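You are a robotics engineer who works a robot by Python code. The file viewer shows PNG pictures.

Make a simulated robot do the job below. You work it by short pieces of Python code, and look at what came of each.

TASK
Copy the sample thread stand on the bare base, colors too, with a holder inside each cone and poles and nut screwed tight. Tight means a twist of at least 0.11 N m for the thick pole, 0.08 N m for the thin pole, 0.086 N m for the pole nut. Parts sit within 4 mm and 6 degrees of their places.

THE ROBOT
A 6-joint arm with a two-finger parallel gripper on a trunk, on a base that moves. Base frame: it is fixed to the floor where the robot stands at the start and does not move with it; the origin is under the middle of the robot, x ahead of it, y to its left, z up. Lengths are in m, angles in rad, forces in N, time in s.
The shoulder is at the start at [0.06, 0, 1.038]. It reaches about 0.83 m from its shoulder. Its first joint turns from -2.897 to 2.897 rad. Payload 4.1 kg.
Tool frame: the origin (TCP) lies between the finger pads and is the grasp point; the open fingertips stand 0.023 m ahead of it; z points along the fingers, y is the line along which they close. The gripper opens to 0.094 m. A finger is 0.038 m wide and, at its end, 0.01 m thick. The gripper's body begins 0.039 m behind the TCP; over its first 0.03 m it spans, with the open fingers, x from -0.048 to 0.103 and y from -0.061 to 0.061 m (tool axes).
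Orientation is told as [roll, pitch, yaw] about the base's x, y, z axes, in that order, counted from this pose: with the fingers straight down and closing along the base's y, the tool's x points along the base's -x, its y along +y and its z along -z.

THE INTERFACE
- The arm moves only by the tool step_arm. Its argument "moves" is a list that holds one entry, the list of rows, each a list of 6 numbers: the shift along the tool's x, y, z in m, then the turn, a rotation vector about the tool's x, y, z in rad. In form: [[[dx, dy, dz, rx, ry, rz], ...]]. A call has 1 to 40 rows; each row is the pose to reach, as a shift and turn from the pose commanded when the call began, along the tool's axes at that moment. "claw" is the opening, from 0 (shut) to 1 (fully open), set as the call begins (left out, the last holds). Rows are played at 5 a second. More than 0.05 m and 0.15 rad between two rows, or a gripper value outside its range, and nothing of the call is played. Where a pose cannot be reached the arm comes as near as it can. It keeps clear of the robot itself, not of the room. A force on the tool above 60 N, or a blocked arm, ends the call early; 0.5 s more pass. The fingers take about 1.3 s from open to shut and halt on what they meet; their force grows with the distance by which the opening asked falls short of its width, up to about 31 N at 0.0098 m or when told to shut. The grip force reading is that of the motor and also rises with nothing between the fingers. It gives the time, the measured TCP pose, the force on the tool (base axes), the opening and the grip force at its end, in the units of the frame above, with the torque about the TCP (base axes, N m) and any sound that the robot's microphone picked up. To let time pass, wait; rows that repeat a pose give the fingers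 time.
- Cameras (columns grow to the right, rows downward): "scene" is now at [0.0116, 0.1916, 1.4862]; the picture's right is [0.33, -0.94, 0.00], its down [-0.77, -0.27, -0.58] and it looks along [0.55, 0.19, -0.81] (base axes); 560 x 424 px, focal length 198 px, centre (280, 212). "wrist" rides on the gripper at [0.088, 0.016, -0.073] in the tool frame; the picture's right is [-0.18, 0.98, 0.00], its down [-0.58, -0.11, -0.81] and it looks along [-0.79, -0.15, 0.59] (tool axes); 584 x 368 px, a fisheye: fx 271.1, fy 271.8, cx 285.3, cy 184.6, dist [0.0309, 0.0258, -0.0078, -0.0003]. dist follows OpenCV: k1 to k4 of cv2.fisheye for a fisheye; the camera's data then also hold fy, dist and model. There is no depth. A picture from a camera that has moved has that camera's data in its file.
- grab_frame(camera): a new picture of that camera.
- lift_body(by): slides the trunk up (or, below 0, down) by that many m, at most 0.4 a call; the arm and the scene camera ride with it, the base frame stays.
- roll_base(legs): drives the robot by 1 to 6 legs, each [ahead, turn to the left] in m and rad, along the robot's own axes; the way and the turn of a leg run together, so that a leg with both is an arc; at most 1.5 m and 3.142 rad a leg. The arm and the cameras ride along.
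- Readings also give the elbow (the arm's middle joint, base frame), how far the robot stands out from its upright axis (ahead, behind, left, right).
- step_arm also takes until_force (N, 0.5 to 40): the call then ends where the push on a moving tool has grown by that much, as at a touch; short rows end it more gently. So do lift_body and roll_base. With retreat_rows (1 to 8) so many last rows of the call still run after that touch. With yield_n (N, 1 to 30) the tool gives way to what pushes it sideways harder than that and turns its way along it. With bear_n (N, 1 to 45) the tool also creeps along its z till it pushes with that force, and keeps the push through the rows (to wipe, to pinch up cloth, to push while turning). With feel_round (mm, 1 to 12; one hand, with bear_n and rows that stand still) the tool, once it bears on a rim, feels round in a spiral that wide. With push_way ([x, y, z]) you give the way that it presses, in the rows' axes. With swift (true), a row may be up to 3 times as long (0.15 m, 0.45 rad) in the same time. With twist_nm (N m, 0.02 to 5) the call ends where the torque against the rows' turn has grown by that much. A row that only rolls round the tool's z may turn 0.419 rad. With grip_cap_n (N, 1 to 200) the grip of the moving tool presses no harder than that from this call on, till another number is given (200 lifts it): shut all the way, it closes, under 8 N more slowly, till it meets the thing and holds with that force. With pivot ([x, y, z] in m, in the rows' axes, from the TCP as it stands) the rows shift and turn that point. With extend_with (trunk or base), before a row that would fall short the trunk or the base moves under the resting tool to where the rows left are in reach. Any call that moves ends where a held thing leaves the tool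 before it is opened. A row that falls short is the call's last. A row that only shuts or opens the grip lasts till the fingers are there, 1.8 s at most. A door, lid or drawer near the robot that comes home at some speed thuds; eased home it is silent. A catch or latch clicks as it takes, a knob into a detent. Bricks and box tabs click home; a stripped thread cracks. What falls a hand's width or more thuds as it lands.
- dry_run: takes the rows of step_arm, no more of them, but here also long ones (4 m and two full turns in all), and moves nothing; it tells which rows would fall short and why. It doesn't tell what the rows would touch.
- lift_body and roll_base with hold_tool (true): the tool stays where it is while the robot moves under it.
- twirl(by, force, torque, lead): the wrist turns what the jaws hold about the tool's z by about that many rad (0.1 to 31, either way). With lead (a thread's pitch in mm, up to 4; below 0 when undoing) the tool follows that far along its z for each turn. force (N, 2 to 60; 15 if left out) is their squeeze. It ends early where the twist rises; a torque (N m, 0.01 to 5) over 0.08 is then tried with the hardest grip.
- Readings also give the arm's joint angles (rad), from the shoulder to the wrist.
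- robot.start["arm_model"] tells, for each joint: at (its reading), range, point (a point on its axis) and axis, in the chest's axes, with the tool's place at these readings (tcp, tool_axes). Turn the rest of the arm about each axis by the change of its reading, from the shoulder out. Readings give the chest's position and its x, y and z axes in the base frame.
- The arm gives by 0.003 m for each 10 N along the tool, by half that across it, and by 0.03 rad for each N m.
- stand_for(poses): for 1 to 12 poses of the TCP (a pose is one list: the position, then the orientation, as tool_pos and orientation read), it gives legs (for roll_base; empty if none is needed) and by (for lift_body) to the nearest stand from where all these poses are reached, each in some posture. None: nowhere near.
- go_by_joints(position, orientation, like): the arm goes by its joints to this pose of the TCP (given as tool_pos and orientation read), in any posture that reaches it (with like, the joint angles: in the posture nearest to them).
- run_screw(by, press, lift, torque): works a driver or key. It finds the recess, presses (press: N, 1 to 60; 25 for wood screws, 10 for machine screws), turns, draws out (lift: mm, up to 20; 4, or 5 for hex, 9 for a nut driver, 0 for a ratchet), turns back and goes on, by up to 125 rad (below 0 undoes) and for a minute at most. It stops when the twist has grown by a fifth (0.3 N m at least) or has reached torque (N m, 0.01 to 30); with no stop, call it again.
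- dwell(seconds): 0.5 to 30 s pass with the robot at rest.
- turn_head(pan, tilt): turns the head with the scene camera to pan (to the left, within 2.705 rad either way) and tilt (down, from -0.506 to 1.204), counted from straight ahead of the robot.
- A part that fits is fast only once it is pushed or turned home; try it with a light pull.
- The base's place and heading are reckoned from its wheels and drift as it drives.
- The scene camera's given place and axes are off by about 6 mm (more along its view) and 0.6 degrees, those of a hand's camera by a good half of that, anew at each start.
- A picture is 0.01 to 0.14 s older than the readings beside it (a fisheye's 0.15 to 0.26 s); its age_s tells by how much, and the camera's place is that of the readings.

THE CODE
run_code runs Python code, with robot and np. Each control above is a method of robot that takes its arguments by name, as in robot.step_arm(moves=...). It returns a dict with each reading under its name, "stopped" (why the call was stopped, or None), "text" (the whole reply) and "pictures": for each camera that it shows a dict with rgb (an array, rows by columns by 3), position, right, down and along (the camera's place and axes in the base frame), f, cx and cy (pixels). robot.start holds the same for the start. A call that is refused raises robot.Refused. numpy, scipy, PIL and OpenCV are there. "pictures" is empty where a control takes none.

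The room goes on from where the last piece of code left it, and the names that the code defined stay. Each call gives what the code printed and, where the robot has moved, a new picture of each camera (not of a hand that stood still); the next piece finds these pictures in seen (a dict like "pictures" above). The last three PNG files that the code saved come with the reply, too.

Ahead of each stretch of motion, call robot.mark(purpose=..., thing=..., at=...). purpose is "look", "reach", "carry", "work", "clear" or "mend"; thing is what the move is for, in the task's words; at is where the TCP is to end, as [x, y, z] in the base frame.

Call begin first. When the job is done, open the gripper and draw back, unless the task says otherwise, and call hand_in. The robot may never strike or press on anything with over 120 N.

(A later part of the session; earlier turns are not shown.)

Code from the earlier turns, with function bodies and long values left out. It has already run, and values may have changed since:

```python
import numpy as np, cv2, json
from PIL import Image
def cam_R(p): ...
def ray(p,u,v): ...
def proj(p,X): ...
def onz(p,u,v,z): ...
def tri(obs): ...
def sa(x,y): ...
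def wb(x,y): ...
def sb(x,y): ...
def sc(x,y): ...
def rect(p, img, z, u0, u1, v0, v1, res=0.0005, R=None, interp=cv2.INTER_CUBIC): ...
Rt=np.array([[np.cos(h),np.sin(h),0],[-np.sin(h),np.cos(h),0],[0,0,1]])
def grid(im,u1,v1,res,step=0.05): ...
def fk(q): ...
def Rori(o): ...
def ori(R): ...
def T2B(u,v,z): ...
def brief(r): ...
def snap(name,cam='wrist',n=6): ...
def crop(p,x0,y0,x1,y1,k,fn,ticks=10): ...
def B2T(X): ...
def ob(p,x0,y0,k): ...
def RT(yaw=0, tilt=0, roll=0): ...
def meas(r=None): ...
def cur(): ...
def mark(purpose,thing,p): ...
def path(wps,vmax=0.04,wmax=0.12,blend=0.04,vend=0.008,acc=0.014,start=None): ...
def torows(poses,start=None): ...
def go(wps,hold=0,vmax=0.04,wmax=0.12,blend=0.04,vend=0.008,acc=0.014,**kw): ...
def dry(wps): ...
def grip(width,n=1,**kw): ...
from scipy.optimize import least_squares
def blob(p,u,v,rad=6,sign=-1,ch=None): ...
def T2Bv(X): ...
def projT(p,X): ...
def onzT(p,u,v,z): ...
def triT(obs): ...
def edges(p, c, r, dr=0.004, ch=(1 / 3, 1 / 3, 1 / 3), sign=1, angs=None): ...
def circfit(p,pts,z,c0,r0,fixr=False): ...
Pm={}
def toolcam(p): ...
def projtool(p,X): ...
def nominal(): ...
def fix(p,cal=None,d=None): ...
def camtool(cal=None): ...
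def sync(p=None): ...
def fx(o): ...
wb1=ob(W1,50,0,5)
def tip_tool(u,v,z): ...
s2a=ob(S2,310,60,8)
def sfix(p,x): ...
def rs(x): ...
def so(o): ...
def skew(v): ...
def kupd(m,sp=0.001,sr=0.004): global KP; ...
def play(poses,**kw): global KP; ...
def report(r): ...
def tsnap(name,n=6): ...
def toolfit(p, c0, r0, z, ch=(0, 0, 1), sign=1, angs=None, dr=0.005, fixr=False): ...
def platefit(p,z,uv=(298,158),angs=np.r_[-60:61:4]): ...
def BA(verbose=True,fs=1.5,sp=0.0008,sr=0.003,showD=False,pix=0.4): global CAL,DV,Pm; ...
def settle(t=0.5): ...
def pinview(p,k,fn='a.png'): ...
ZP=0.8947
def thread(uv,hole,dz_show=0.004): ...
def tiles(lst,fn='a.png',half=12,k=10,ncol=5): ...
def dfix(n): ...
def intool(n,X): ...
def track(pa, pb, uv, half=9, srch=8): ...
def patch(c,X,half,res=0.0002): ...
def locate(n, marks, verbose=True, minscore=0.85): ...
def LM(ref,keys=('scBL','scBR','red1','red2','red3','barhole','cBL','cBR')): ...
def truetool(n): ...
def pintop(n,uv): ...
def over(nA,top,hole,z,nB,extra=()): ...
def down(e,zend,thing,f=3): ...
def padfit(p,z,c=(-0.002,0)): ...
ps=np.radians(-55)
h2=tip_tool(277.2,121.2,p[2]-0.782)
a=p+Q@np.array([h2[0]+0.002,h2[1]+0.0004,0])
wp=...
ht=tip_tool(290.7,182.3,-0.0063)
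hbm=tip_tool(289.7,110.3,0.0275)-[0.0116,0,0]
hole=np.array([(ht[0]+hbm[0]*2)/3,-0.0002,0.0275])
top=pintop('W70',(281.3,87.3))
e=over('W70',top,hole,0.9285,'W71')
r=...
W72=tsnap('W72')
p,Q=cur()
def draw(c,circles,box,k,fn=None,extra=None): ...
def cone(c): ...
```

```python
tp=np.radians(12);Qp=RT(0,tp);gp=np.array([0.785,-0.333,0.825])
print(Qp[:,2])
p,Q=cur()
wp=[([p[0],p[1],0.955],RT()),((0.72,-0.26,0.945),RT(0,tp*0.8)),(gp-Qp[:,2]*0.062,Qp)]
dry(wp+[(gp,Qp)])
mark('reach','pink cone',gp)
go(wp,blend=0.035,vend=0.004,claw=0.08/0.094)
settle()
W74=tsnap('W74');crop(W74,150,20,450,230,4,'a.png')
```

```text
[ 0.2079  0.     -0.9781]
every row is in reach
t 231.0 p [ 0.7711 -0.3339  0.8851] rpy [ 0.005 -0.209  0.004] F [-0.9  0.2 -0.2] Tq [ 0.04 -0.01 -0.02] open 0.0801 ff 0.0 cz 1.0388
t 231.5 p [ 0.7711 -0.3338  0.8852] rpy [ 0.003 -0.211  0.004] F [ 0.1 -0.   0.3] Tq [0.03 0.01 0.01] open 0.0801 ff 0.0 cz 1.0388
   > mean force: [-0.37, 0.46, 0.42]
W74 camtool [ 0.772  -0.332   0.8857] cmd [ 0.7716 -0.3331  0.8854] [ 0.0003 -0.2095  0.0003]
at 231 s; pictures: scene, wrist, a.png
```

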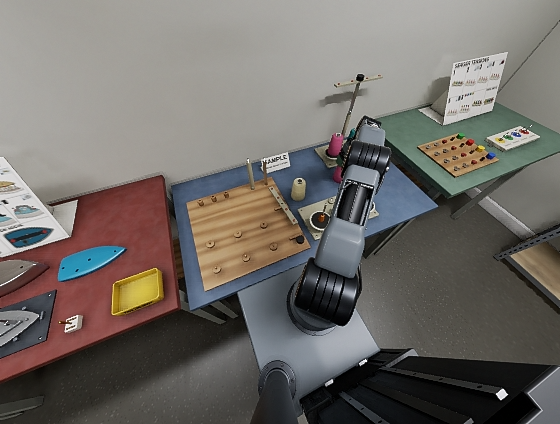

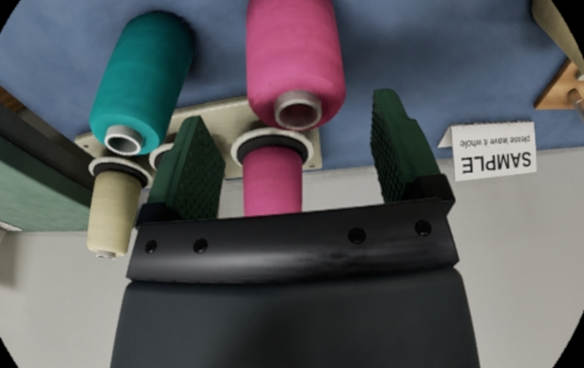

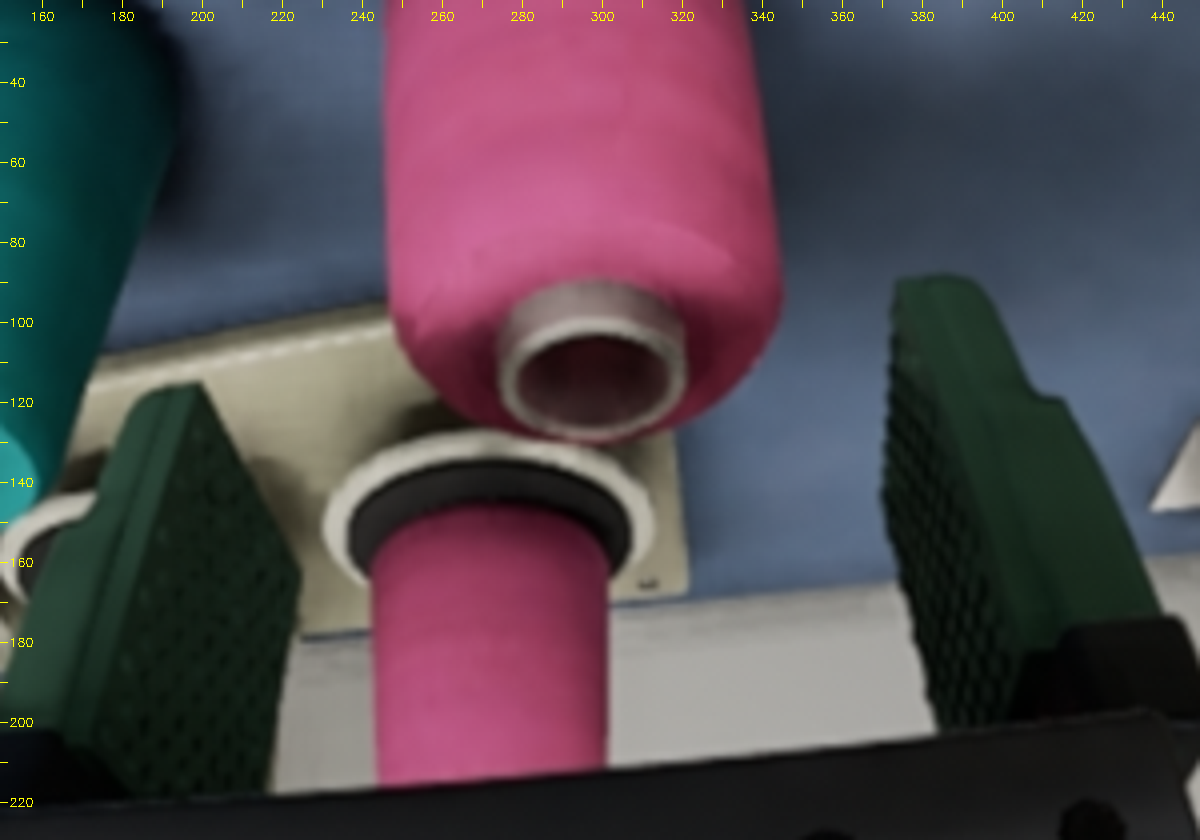

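```python
def cmdcam(p=None):
    # camera placed by the filtered tool pose
    t,Q=cur();ct=camtool();q=dict(ct);R=cam_R(ct)@(Rt.T@Q).T;q['right'],q['down'],q['along']=R;q['position']=Rt.T@(t+Q@ct['position'])
    if p is not None:q['rgb']=p['rgb']
    return q
c=cmdcam(W74)
pk=onzT(c,297.5,114,0.846);print(pk,np.linalg.norm(onzT(c,274,113.5,0.846)-onzT(c,320.8,112,0.846)))
print('pink tri',triT([(c,297.5,114),fx(wb1(440,786))]),'teal tri',triT([(c,124,146.5),fx(wb1(198,828)),(dfix('W70'),93.5,228)]))
tl=onzT(c,124,146.5,0.846);print(tl)
gp=np.array([pk[0],pk[1]+0.0004,0.825])
go([(gp-Qp[:,2]*0.03,Qp),(gp,Qp)],vmax=0.016,vend=0.004,acc=0.006,blend=0.01)
grip(0.045,n=2)
W75=tsnap('W75');crop(W75,150,20,450,230,4,'a.png')
```

```text
[ 0.7865 -0.3297  0.846 ] 0.025464579600477717
pink tri (array([ 0.7836, -0.3293,  0.8473]), array([0.0008, 0.0008])) teal tri (array([ 0.7769, -0.4392,  0.8508]), array([0.0028, 0.0015, 0.0025]))
[ 0.7872 -0.4481  0.846 ]
t 232.9 p [ 0.7868 -0.3301  0.8237] rpy [ 0.005 -0.209  0.004] F [ 0.3 -0.2  0.1] Tq [-0.03 -0.04 -0.01] open 0.0801 ff 0.1 cz 1.0388
t 234.3 p [ 0.7866 -0.33    0.8238] rpy [ 0.003 -0.21  -0.006] F [-0.8 -0.2 -0.1] Tq [0.   0.   0.01] open 0.0585 ff 30.6 cz 1.0388
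   > mean force: [-0.05, 0.09, -0.13]
W75 camtool [ 0.7866 -0.3296  0.8252] cmd [ 0.7866 -0.3296  0.8246] [ 0.0003 -0.2094 -0.0003]
at 234 s; pictures: scene, wrist, a.png
```

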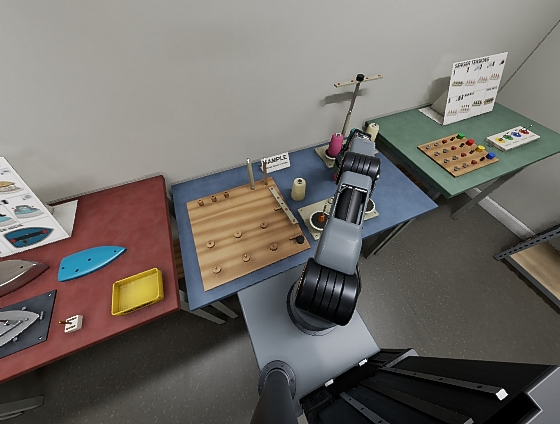

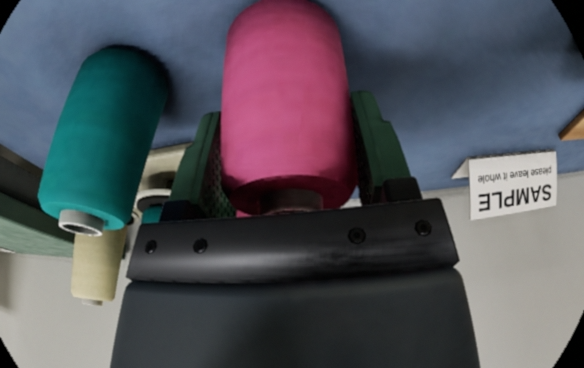

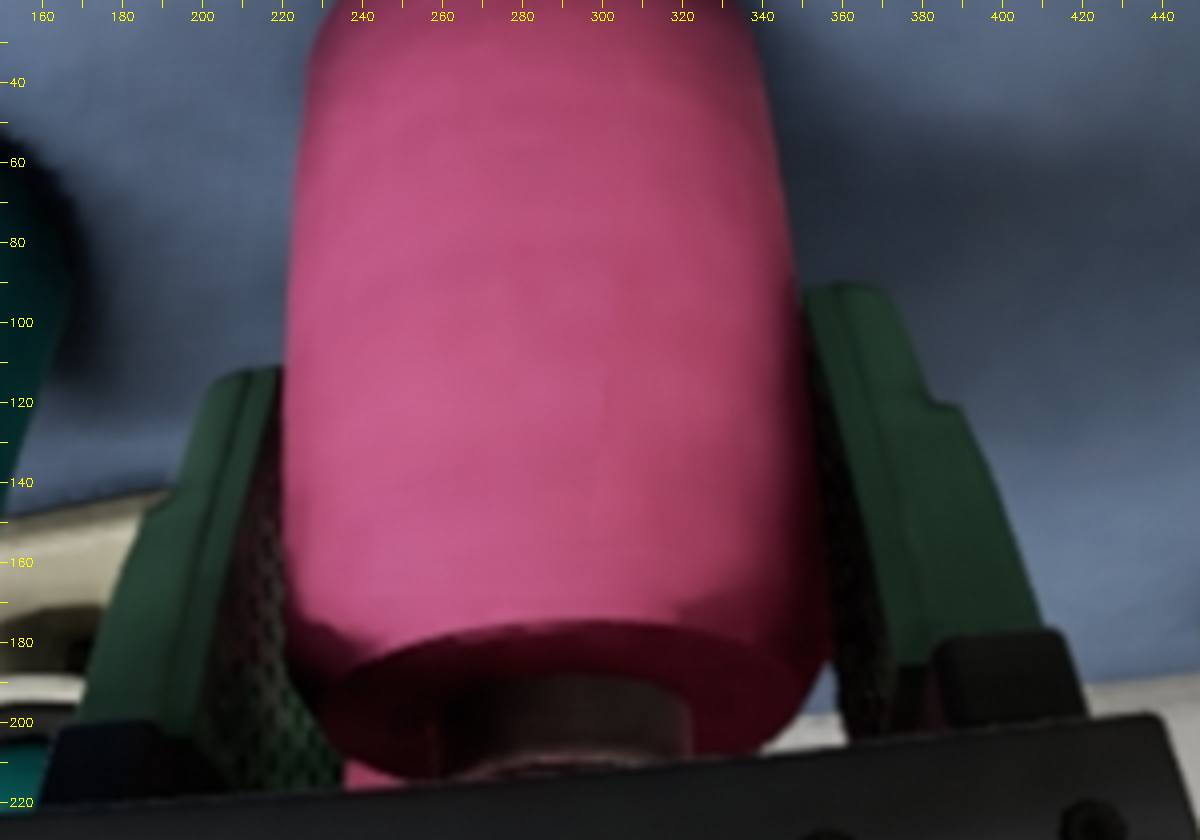

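```python
mark('carry','pink cone',(0.5815,-0.0988,0.87))
p,Q=cur()
go([(p+[-0.003,0.003,0.08],Qp),((0.70,-0.21,1.0),Qp),((0.5815,-0.0988,1.005),Qp),((0.5815,-0.0988,0.99),Qp)],blend=0.035,acc=0.008,vend=0.004)
settle()
W76=tsnap('W76');crop(W76,150,0,450,230,4,'a.png')
S76=snap('S76','scene',6);crop(S76,290,130,390,240,8,'b.png')
```

```text
t 237.9 p [ 0.5824 -0.0987  0.9907] rpy [ 0.003 -0.212 -0.006] F [-0.4  0.4 -0.9] Tq [-0.04  0.01 -0.01] open 0.0585 ff 30.9 cz 1.0388
t 238.4 p [ 0.5824 -0.0985  0.9907] rpy [ 0.003 -0.21  -0.006] F [ 0.4 -0.3 -1.2] Tq [ 0.05 -0.05 -0.04] open 0.0585 ff 30.9 cz 1.0388
   > mean force: [0.09, -0.01, -1.34]
W76 camtool [ 0.5826 -0.0995  0.9906] cmd [ 0.5823 -0.0988  0.9905] [ 0.0002 -0.2095 -0.0006]
at 238 s; pictures: scene, wrist, a.png, b.png
```

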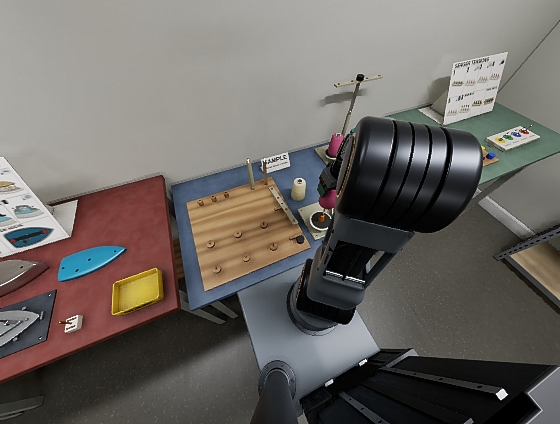

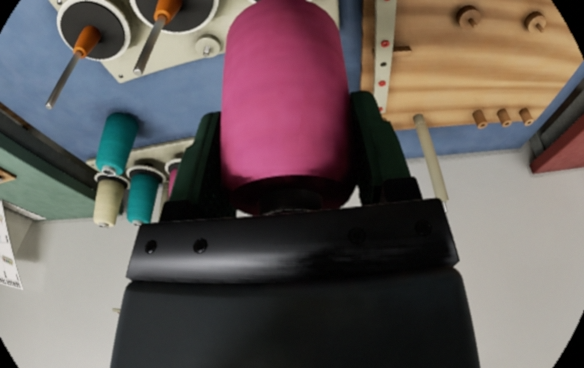

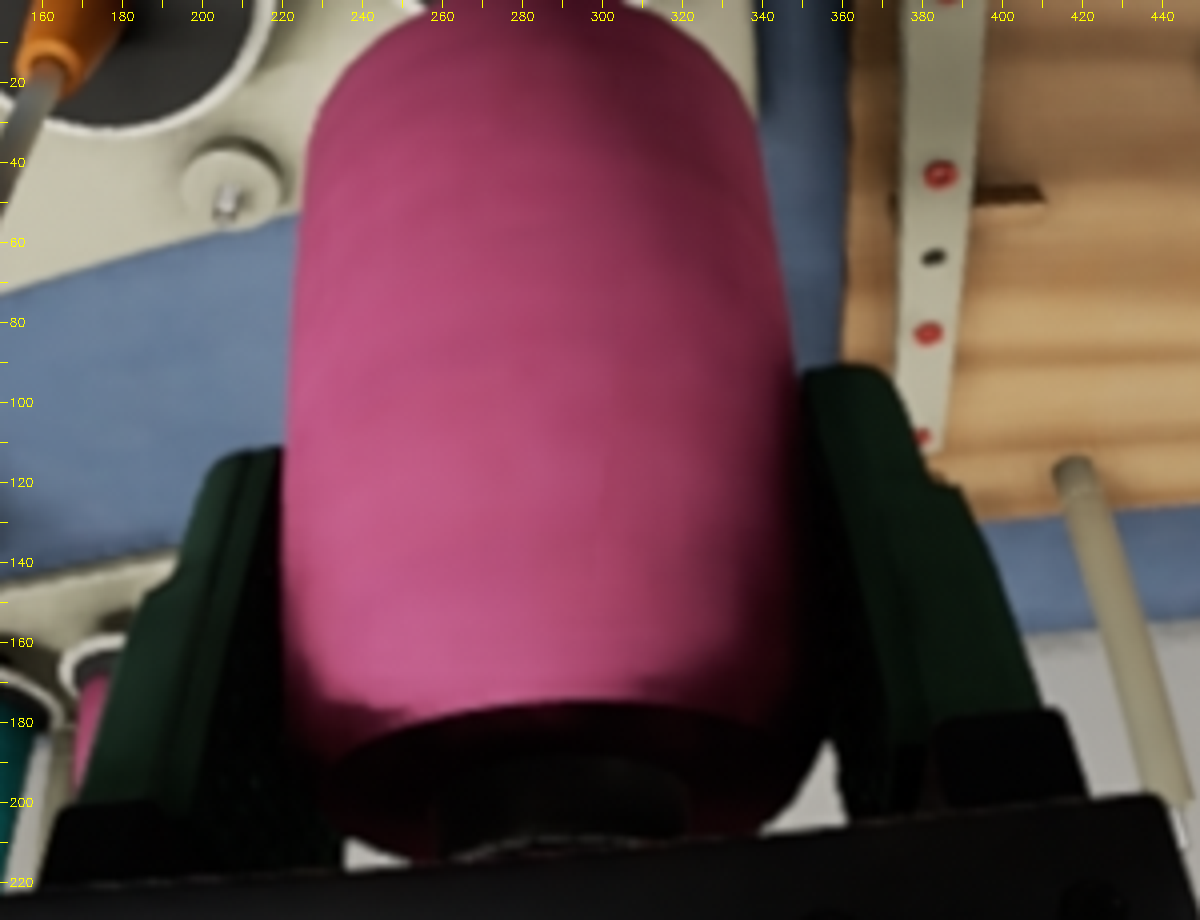

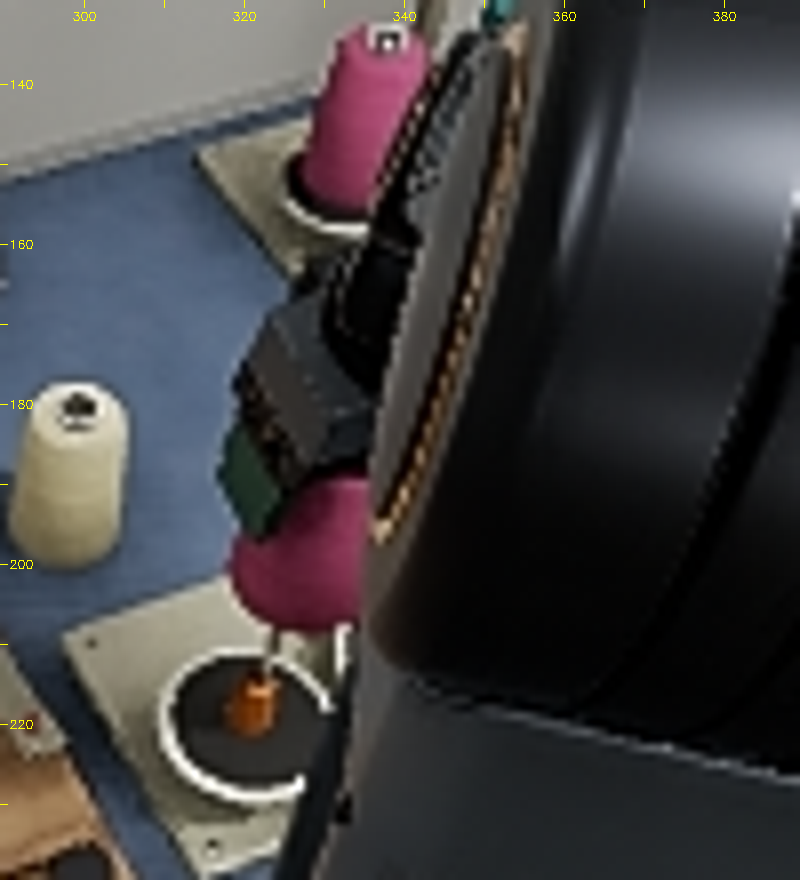

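```python
mark('work','pink cone',(0.5815,-0.0988,0.87))
r=go([((0.5815,-0.0988,0.862),Qp)],vmax=0.005,vend=0.003,acc=0.005,until_force=4)
W77=tsnap('W77')
```

```text
t 244.1 p [ 0.5828 -0.0983  0.872 ] rpy [ 0.002 -0.212 -0.006] F [0.8 0.1 1.2] Tq [-0.05  0.04 -0.02] open 0.0585 ff 30.7 cz 1.0387
   > stopped in row 26: the force on the tool changed by as much as was asked; the commanded pose now lies on the row's line, as far along as the tool got
W77 camtool [ 0.582  -0.0977  0.8734] cmd [ 0.5816 -0.0986  0.8728] [ 0.     -0.2095 -0.0001]
at 244 s; pictures: scene, wrist
```

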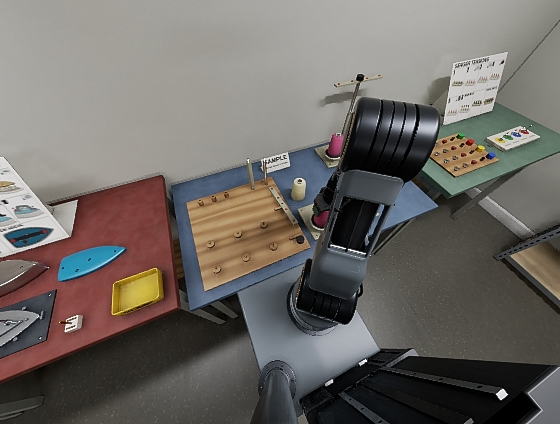

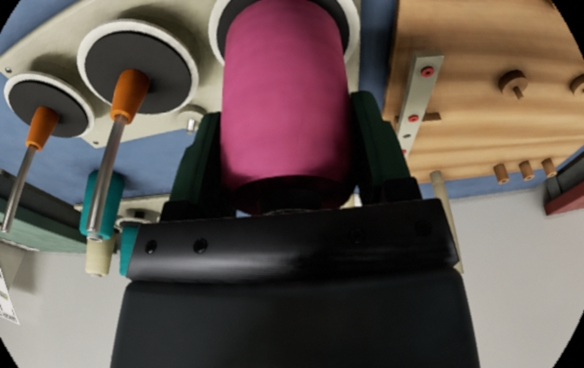

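```python
p,Q=cur();mark('clear','pink cone',p-Q[:,2]*0.07)
grip(0.08,n=1)
tl_,e_=triT([fx((W74,124,146.5)),fx((W75,80.5,226.5)),fx(wb1(198,828))]);print(tl_,e_)
yt=np.radians(-49);tt=np.radians(38);Qt=RT(yt,tt);gt=np.array([0.785,-0.446,0.823])
wp=[(p-Q[:,2]*0.085,Q),((0.68,-0.27,0.975),RT(yt*0.6,np.radians(25))),(gt-Qt[:,2]*0.065+[0,0,0.06],Qt),(gt-Qt[:,2]*0.065,Qt)]
dry(wp+[(gt,Qt)])
```

```text
t 244.9 p [ 0.5808 -0.098   0.8727] rpy [ 0.002 -0.212 -0.006] F [-0.6 -0.1  0.1] Tq [-0.04  0.01  0.  ] open 0.0798 ff 0.1 cz 1.0388
   > mean force: [0.32, -0.28, 0.09]
[ 0.7795 -0.4399  0.8495] [0.003  0.0012 0.0018]
every row is in reach
at 245 s; pictures: scene, wrist
```

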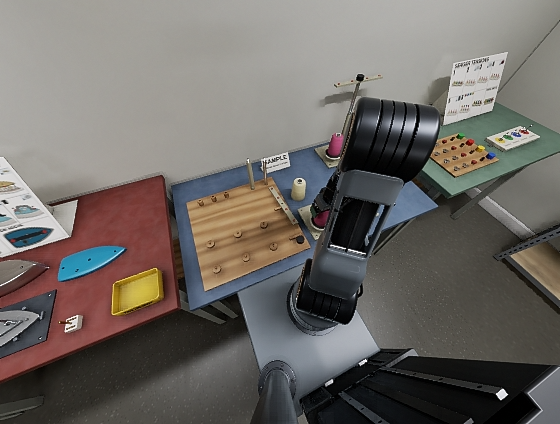

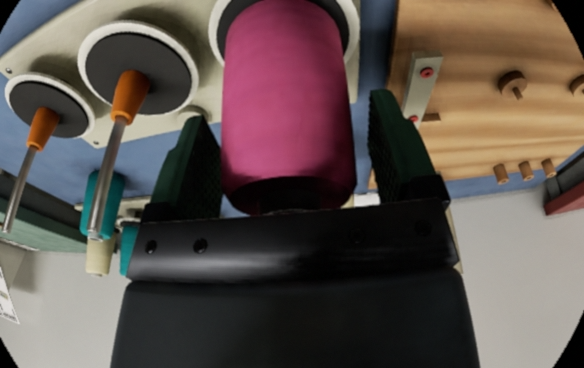

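```python
mark('reach','teal cone',gt)
go(wp,blend=0.035,vend=0.004)
settle()
W78=tsnap('W78');crop(W78,150,0,450,230,4,'a.png')
S78=snap('S78','scene',6);crop(S78,290,130,390,240,8,'b.png')
```

```text
t 248.6 p [ 0.7586 -0.4148  0.8745] rpy [-0.003 -0.667 -0.853] F [ 0.  -0.6 -0.6] Tq [ 0.02 -0.03  0.03] open 0.0798 ff 0.0 cz 1.0388
t 249.1 p [ 0.7585 -0.4149  0.8745] rpy [-0.002 -0.666 -0.853] F [ 0.8  0.4 -0.2] Tq [ 0.02 -0.02  0.01] open 0.0798 ff 0.0 cz 1.0388
   > mean force: [0.43, 0.14, 0.04]
W78 camtool [ 0.7596 -0.4166  0.8748] cmd [ 0.7589 -0.4155  0.8745] [-0.0002 -0.6635 -0.855 ]
at 249 s; pictures: scene, wrist, a.png, b.png
```

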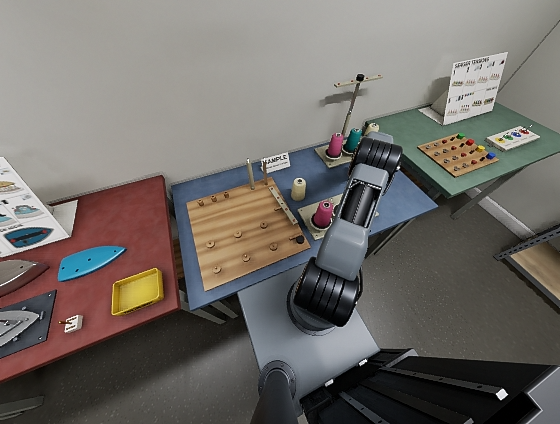

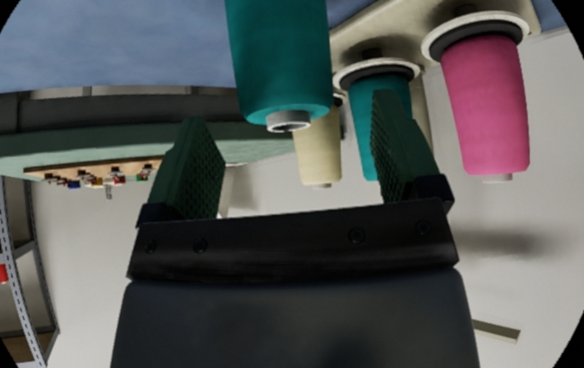

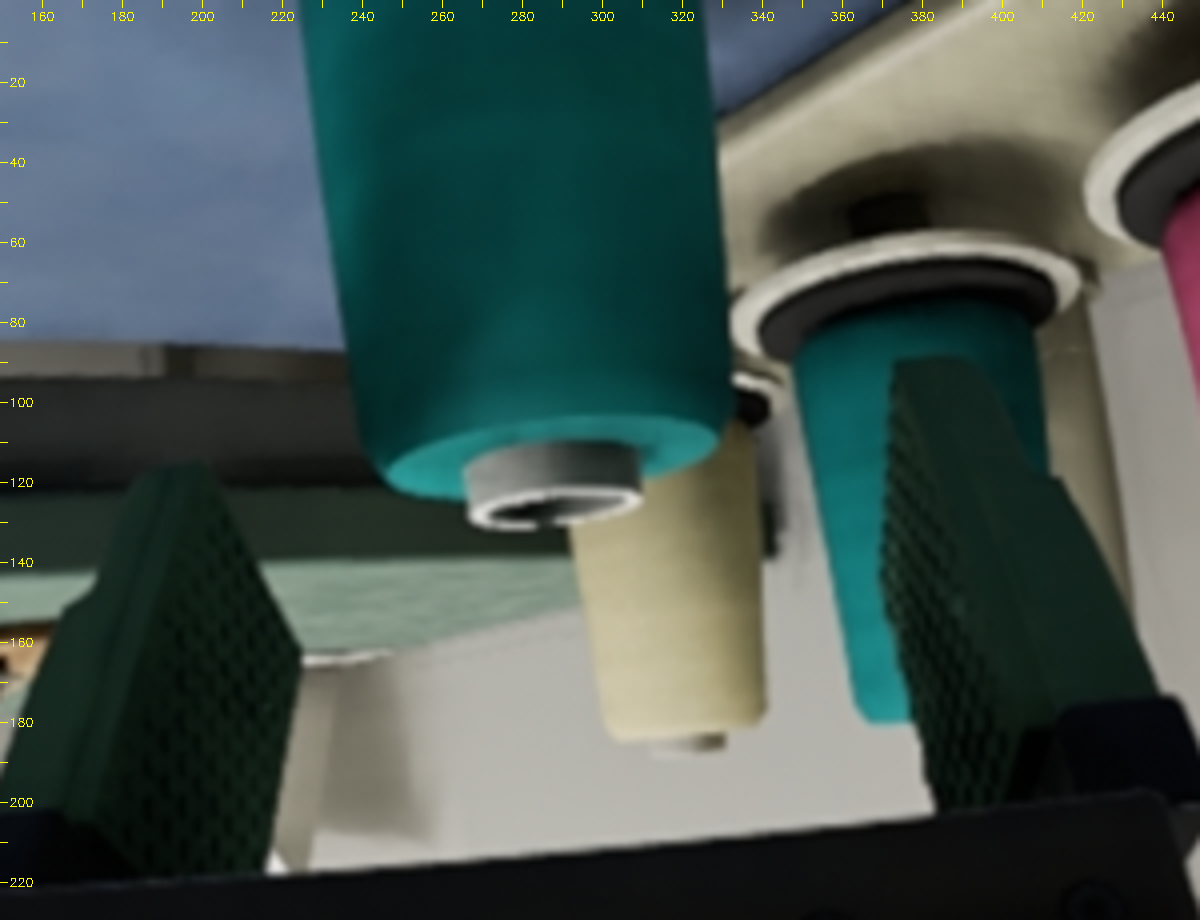

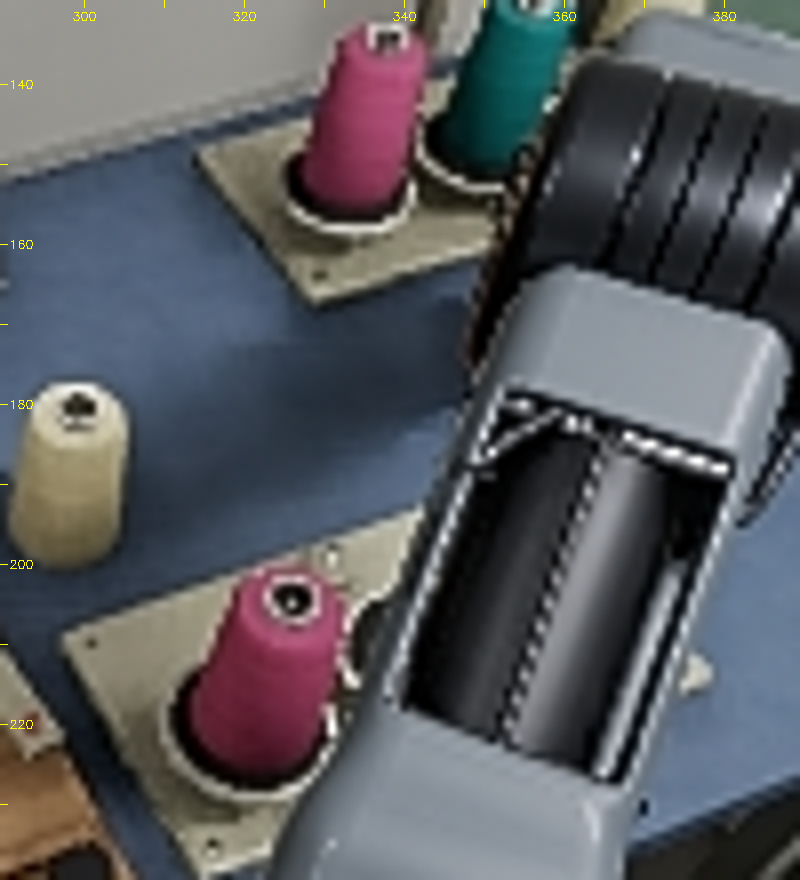

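```python
c=cmdcam(W78)
tl_,e_=triT([fx((W74,124,146.5)),fx((W75,80.5,226.5)),(c,288.2,126.2)]);print(tl_,e_)
o_,d_=ray(c,288.2,126.2);print('by size',B2T(o_+d_*0.1575))
```

```text
[ 0.7802 -0.4414  0.8502] [0.0025 0.002  0.0022]
by size [ 0.7816 -0.4469  0.8502]
at 249 s; pictures: none, as the robot has not moved
```

```python
gt=B2T(o_+d_*0.156);gt[2]=0.825;gt+=Qt[:,1]*0.0004;print(gt)
go([(gt-Qt[:,2]*0.03,Qt),(gt,Qt)],vmax=0.016,vend=0.004,acc=0.006,blend=0.01)
grip(0.045,n=2)
W79=tsnap('W79');crop(W79,150,0,450,230,4,'a.png')
```

```text
[ 0.7811 -0.4454  0.825 ]
t 250.6 p [ 0.7804 -0.4456  0.824 ] rpy [-0.002 -0.666 -0.851] F [0.3 0.3 0.1] Tq [-0.01 -0.01  0.01] open 0.0798 ff 0.0 cz 1.0388
t 252.0 p [ 0.7802 -0.4457  0.8238] rpy [-0.001 -0.665 -0.854] F [0.4 0.4 0.2] Tq [-0.05 -0.05 -0.01] open 0.0577 ff 31.1 cz 1.0388
   > mean force: [0.29, 0.02, -0.01]
W79 camtool [ 0.7816 -0.4483  0.8251] cmd [ 0.7809 -0.446   0.8246] [-0.0002 -0.6634 -0.855 ]
at 252 s; pictures: scene, wrist, a.png
```

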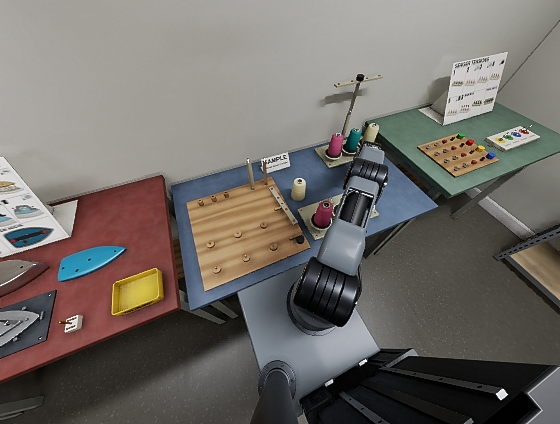

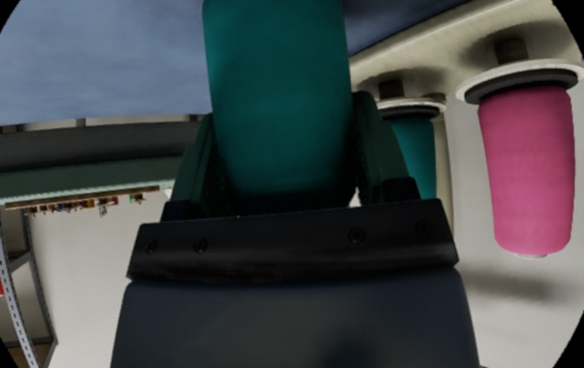

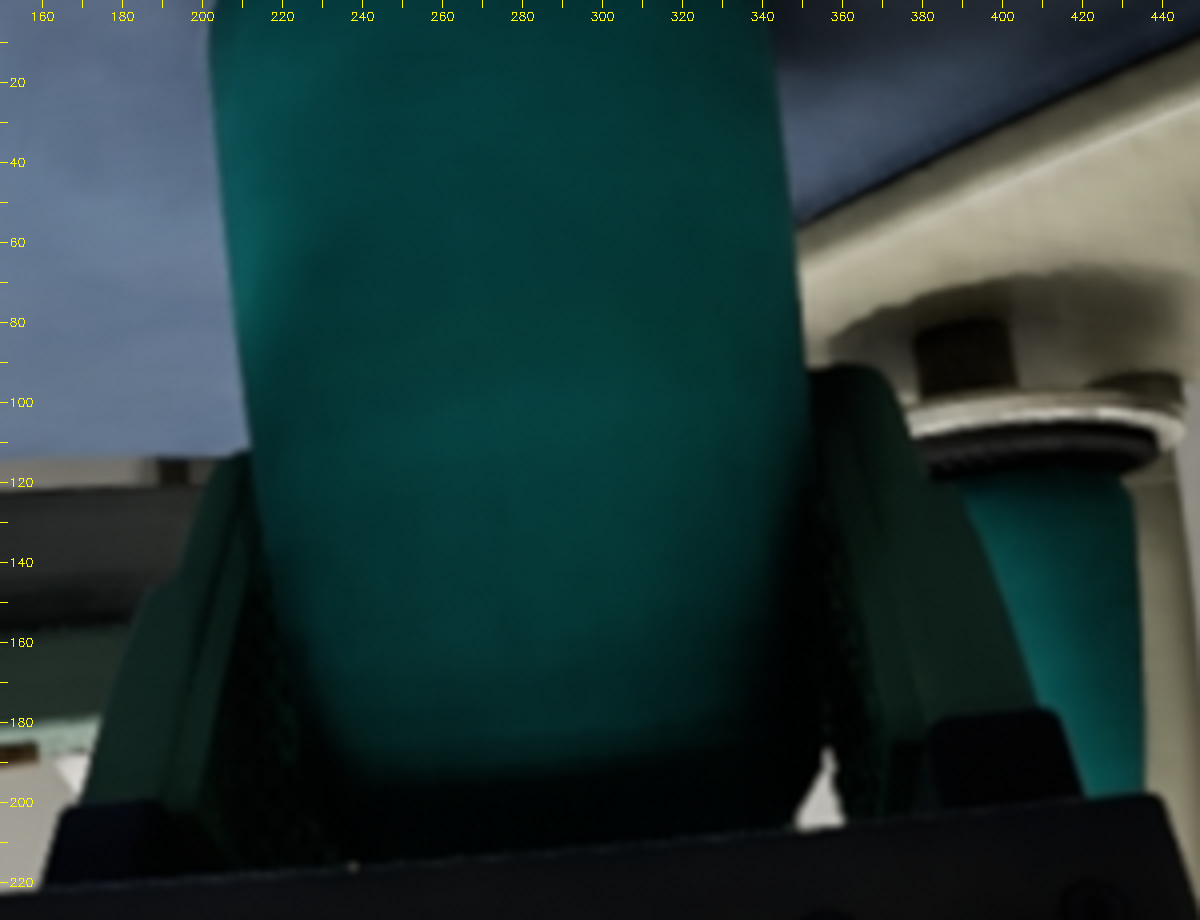

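```python
def camat(t,Q,p=None):
    ct=camtool();q=dict(ct);R=cam_R(ct)@(Rt.T@Q).T;q['right'],q['down'],q['along']=R;q['position']=Rt.T@(np.array(t)+Q@ct['position'])
    if p is not None:q['rgb']=p['rgb']
    return q
def sil(p,rows,xl,xr,ch,w=14):
    g=p['rgb'].astype(float)@np.array(ch,float);out=[]
    for row in rows:
        pr=g[row-1:row+2].mean(0);d=np.gradient(pr)
        for x0,sg in((xl(row),1),(xr(row),-1)):
            x0=int(x0);seg=sg*d[x0-w:x0+w+1];i=np.argmax(seg);ww=np.clip(seg-0.5*seg[i],0,None)*(abs(np.arange(2*w+1)-i)<4)
            out.append((x0-w+(ww*np.arange(2*w+1)).sum()/ww.sum(),row))
    return out
def conefit(views,x0,fixp=None):
    rays=[(B2T(ray(c,u,v)[0]),B2T(ray(c,u,v)[1])) for c,pts in views for u,v in pts]
    def f(x):
        r0,sl=fixp if fixp else x[2:];out=[]
        for o_,d_ in rays:
            t=np.linspace(0.03,0.35,641);X=o_+np.outer(t,d_);out.append((np.hypot(X[:,0]-x[0],X[:,1]-x[1])-(r0+sl*(0.81-X[:,2]))).min())
        return np.array(out)
    o=least_squares(f,x0,loss='cauchy',f_scale=0.0003,x_scale=[1e-3,1e-3,1e-3,1e-2],diff_step=1e-4);return o.x,np.abs(o.fun).mean()
c74=camat((0.7716,-0.3331,0.8854),Qp,W74);c75=camat((0.7866,-0.3296,0.8246),Qp,W75);c78=camat((0.7589,-0.4155,0.8745),Qt,W78);c79=cmdcam(W79)
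pk_=(1,-1,0);tq=(-1,1,0)
s74=sil(W74,range(10,80,10),lambda r:247,lambda r:335+r*0.1,pk_);s75=sil(W75,range(45,95,8),lambda r:224,lambda r:343,pk_)
s78=sil(W78,range(5,85,10),lambda r:225+r*.13,lambda r:328,tq);s79=sil(W79,range(15,90,10),lambda r:203+r*.08,lambda r:343+r*.08,tq)
print('pink',conefit([(c74,s74),(c75,s75)],[0.7865,-0.33,0.029,0.07]))
tf=conefit([(c78,s78),(c79,s79)],[0.781,-0.446,0.029,0.07]);print('teal',tf,cur()[0])
```

```text
pink (array([ 0.7793, -0.3291,  0.0285,  0.0555]), np.float64(0.00016614286005928167))
teal (array([ 0.7739, -0.4359,  0.0265,  0.0586]), np.float64(0.00042592273963306955)) [ 0.7809 -0.446   0.8246]
at 252 s; pictures: none, as the robot has not moved
```

```python
for r0 in(0.0285,0.029,0.0295,0.030):
    print(r0,[conefit([v],x0,(r0,0.057))[0][:2] for v,x0 in(((c74,s74),[0.785,-0.33,0,0.05]),((c75,s75),[0.785,-0.33,0,0.05]),((c78,s78),[0.78,-0.444,0,0.05]),((c79,s79),[0.78,-0.444,0,0.05]))])
tiles([('s',W79,q) for q in s79[:10]],ncol=5,half=10,k=8)
# cream cone seen from far apart views gives the true size
cb=(1,1,-2)
print(triT([(c74,297.5,114),fx(wb1(440,786)),so(s2a(277,825))]))
print(triT([(c74,124,146.5),(c75,80.5,226.5),(c78,288.2,126.2),so(s2a(438,777))]))
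```

```text
0.0285 [array([ 0.7784, -0.3289]), array([ 0.7795, -0.3292]), array([ 0.7792, -0.4425]), array([ 0.7784, -0.443 ])]
0.029 [array([ 0.781 , -0.3291]), array([ 0.7815, -0.3295]), array([ 0.7809, -0.445 ]), array([ 0.7795, -0.4447])]
0.0295 [array([ 0.7836, -0.3294]), array([ 0.7834, -0.3298]), array([ 0.7827, -0.4476]), array([ 0.7806, -0.4464])]
0.03 [array([ 0.7861, -0.3296]), array([ 0.7853, -0.3301]), array([ 0.7844, -0.4502]), array([ 0.7818, -0.4481])]
(array([ 0.7827, -0.3293,  0.8481]), array([0.0008, 0.0011, 0.0009]))
(array([ 0.7798, -0.4421,  0.8497]), array([0.0019, 0.0023, 0.0018, 0.0013]))
at 252 s; pictures: a.png
```

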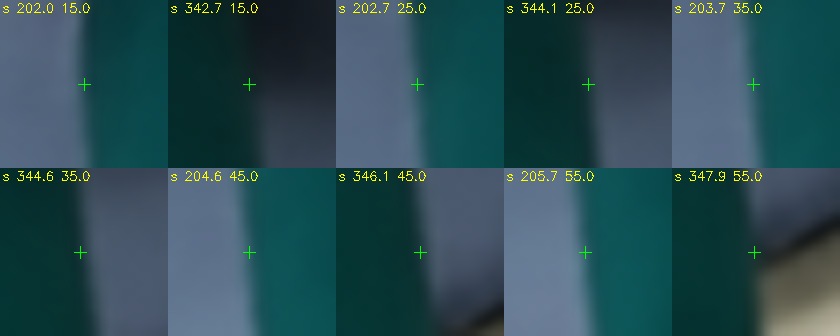

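```python
Qt0=RT(0,tt);pl=np.array([0.5808+0.002,-0.2084,0.873])
p,Q=cur()
wp=[(p+[-0.003,0.004,0.07],Qt),((0.71,-0.34,1.0),RT(yt*0.6,tt)),([pl[0],pl[1],1.01],Qt0),([pl[0],pl[1],0.992],Qt0)]
r=robot.dry_run(moves=[torows(path(wp+[(pl,Qt0)]))]);print(r['text'])
if r['text'].startswith('every'):
    mark('carry','teal cone',pl)
    go(wp,blend=0.035,acc=0.008,vend=0.004)
    settle()
    W80=tsnap('W80');S80=snap('S80','scene',6);crop(S80,290,130,390,240,8,'b.png')
    s80=sil(W80,range(15,90,10),lambda r:203+r*.08,lambda r:343+r*.08,tq)
    print(conefit([(camat(cur()[0]-[0,0,0.992-0.8246],cur()[1]),s80)],[0.581,-0.209,0,0.05],(0.029,0.057)))
    print(np.array(s80)[:,0]-np.array(s79)[:,0])
```

```text
every row is in reach
t 255.5 p [ 0.5824 -0.2099  0.9938] rpy [ 0.001 -0.664 -0.002] F [ 0.7 -0.7 -0.9] Tq [ 0.04 -0.01  0.01] open 0.0577 ff 31.1 cz 1.0388
t 256.0 p [ 0.5824 -0.2101  0.9938] rpy [ 0.001 -0.664 -0.002] F [ 0.2 -0.4 -1.2] Tq [-0.03 -0.01 -0.01] open 0.0577 ff 30.8 cz 1.0388
   > mean force: [0.29, 0.09, -1.33]
W80 camtool [ 0.5827 -0.2077  0.9932] cmd [ 0.5826 -0.209   0.9932] [ 0.0002 -0.6633 -0.0002]
(array([ 0.5806, -0.2092,  0.    ,  0.05  ]), np.float64(9.064394575595191e-05))
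[ 0.127  -0.7179  0.2747 -0.3409 -0.1045  0.0949  0.326  -0.3593 -0.1887 -0.9057 -0.1829 -0.2069 -0.1129 -0.0955  0.0111 -0.3648]
at 256 s; pictures: scene, wrist, b.png
```

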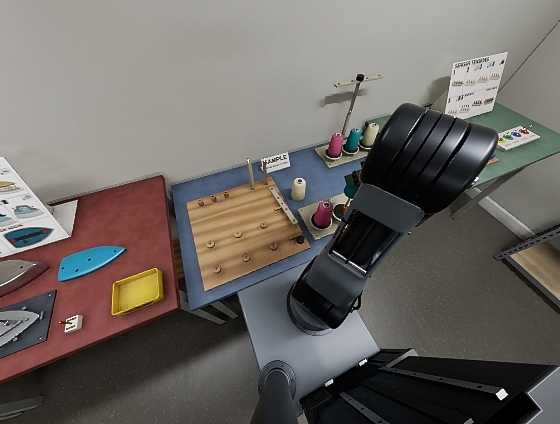

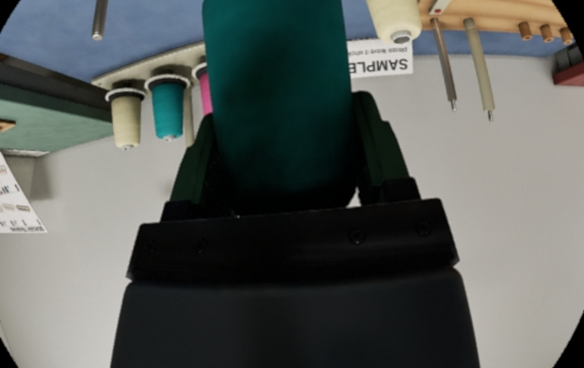

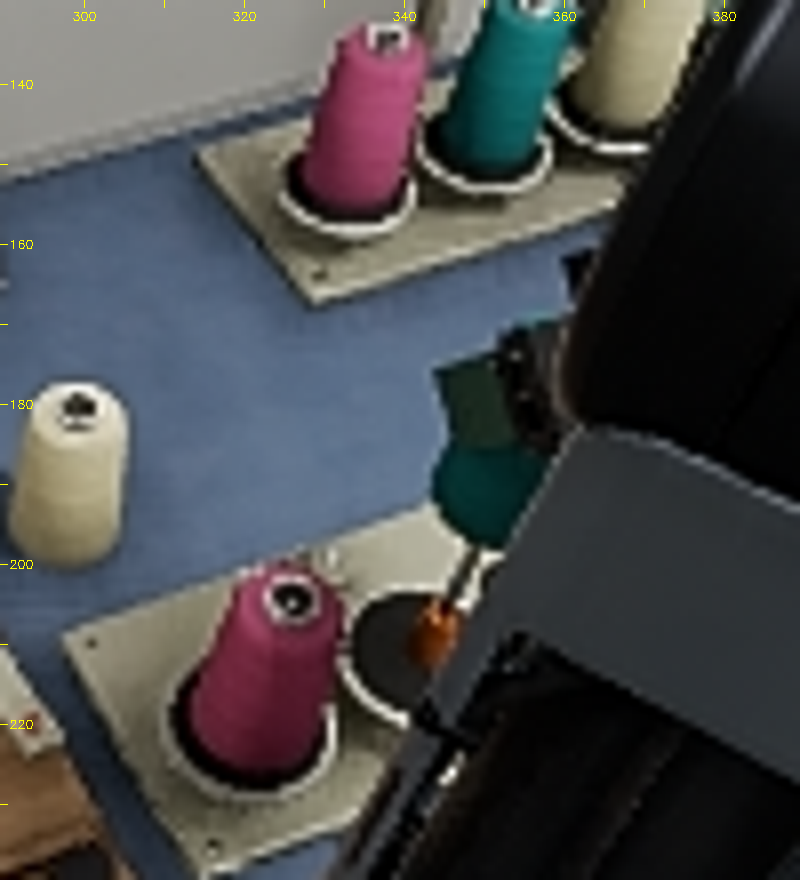

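```python
mark('work','teal cone',pl)
r=go([((0.5828,-0.2086,0.863),Qt0)],vmax=0.005,vend=0.003,acc=0.005,until_force=4)
W81=tsnap('W81')
```

```text
t 261.8 p [ 0.5839 -0.2069  0.8734] rpy [-0.    -0.664 -0.001] F [-1.   0.6  0.6] Tq [-0.05 -0.04  0.02] open 0.0577 ff 30.3 cz 1.0387
   > stopped in row 26: the force on the tool changed by as much as was asked; the commanded pose now lies on the row's line, as far along as the tool got
W81 camtool [ 0.5843 -0.2069  0.8737] cmd [ 0.5831 -0.2083  0.8736] [-0.     -0.6634 -0.0001]
at 262 s; pictures: scene, wrist
```

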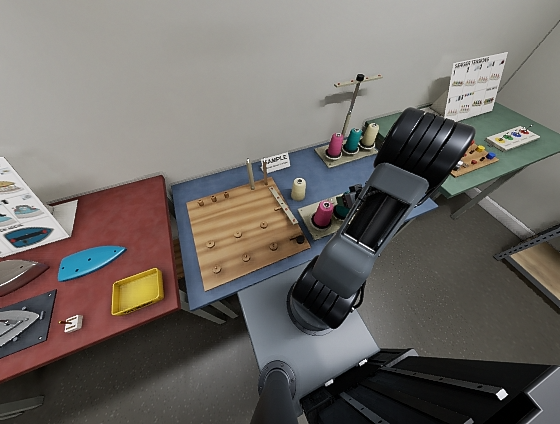

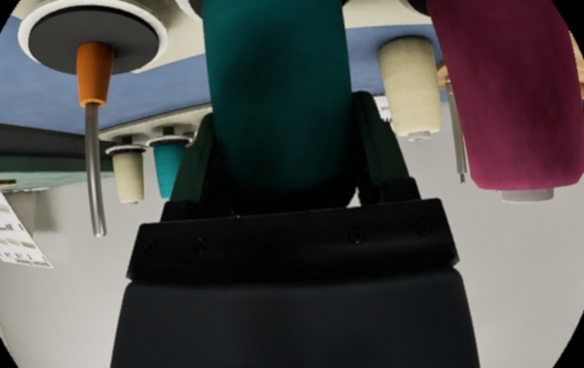

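```python
p,Q=cur();mark('clear','teal cone',p-Q[:,2]*0.07)
grip(0.08,n=1)
gc=np.array([0.765,-0.0848,0.825])
mark('reach','cream cone',gc)
wp=[(p-Q[:,2]*0.05+[0,0,0.05],RT(0,np.radians(30))),((0.68,-0.14,0.97),RT(0,np.radians(10))),(gc+[0,0,0.11],RT()),(gc+[0,0,0.065],RT())]
go(wp,blend=0.035,vend=0.004)
settle()
W82=tsnap('W82');crop(W82,150,0,450,230,4,'a.png')
S82=snap('S82','scene',6);crop(S82,290,130,390,240,8,'b.png')
```

```text
t 263.0 p [ 0.5839 -0.207   0.8734] rpy [-0.    -0.664 -0.001] F [ 0.5 -0.5  0.4] Tq [ 0.01 -0.    0.02] open 0.0796 ff 0.1 cz 1.0388
   > mean force: [-0.12, 0.0, 0.0]
t 266.1 p [ 0.7642 -0.0844  0.8912] rpy [-0.001 -0.003  0.003] F [-0.5  0.3 -0.2] Tq [-0.02  0.01  0.02] open 0.0796 ff 0.0 cz 1.0388
t 266.6 p [ 0.764  -0.0846  0.8911] rpy [-0.001 -0.003  0.003] F [ 0.3  0.6 -0.1] Tq [-0.    0.03 -0.02] open 0.0796 ff 0.1 cz 1.0388
   > mean force: [0.14, 0.32, -0.2]
W82 camtool [ 0.7643 -0.0847  0.8883] cmd [ 0.7644 -0.0846  0.8902] [-0.0002 -0.0003  0.0003]
at 267 s; pictures: scene, wrist, a.png, b.png
```

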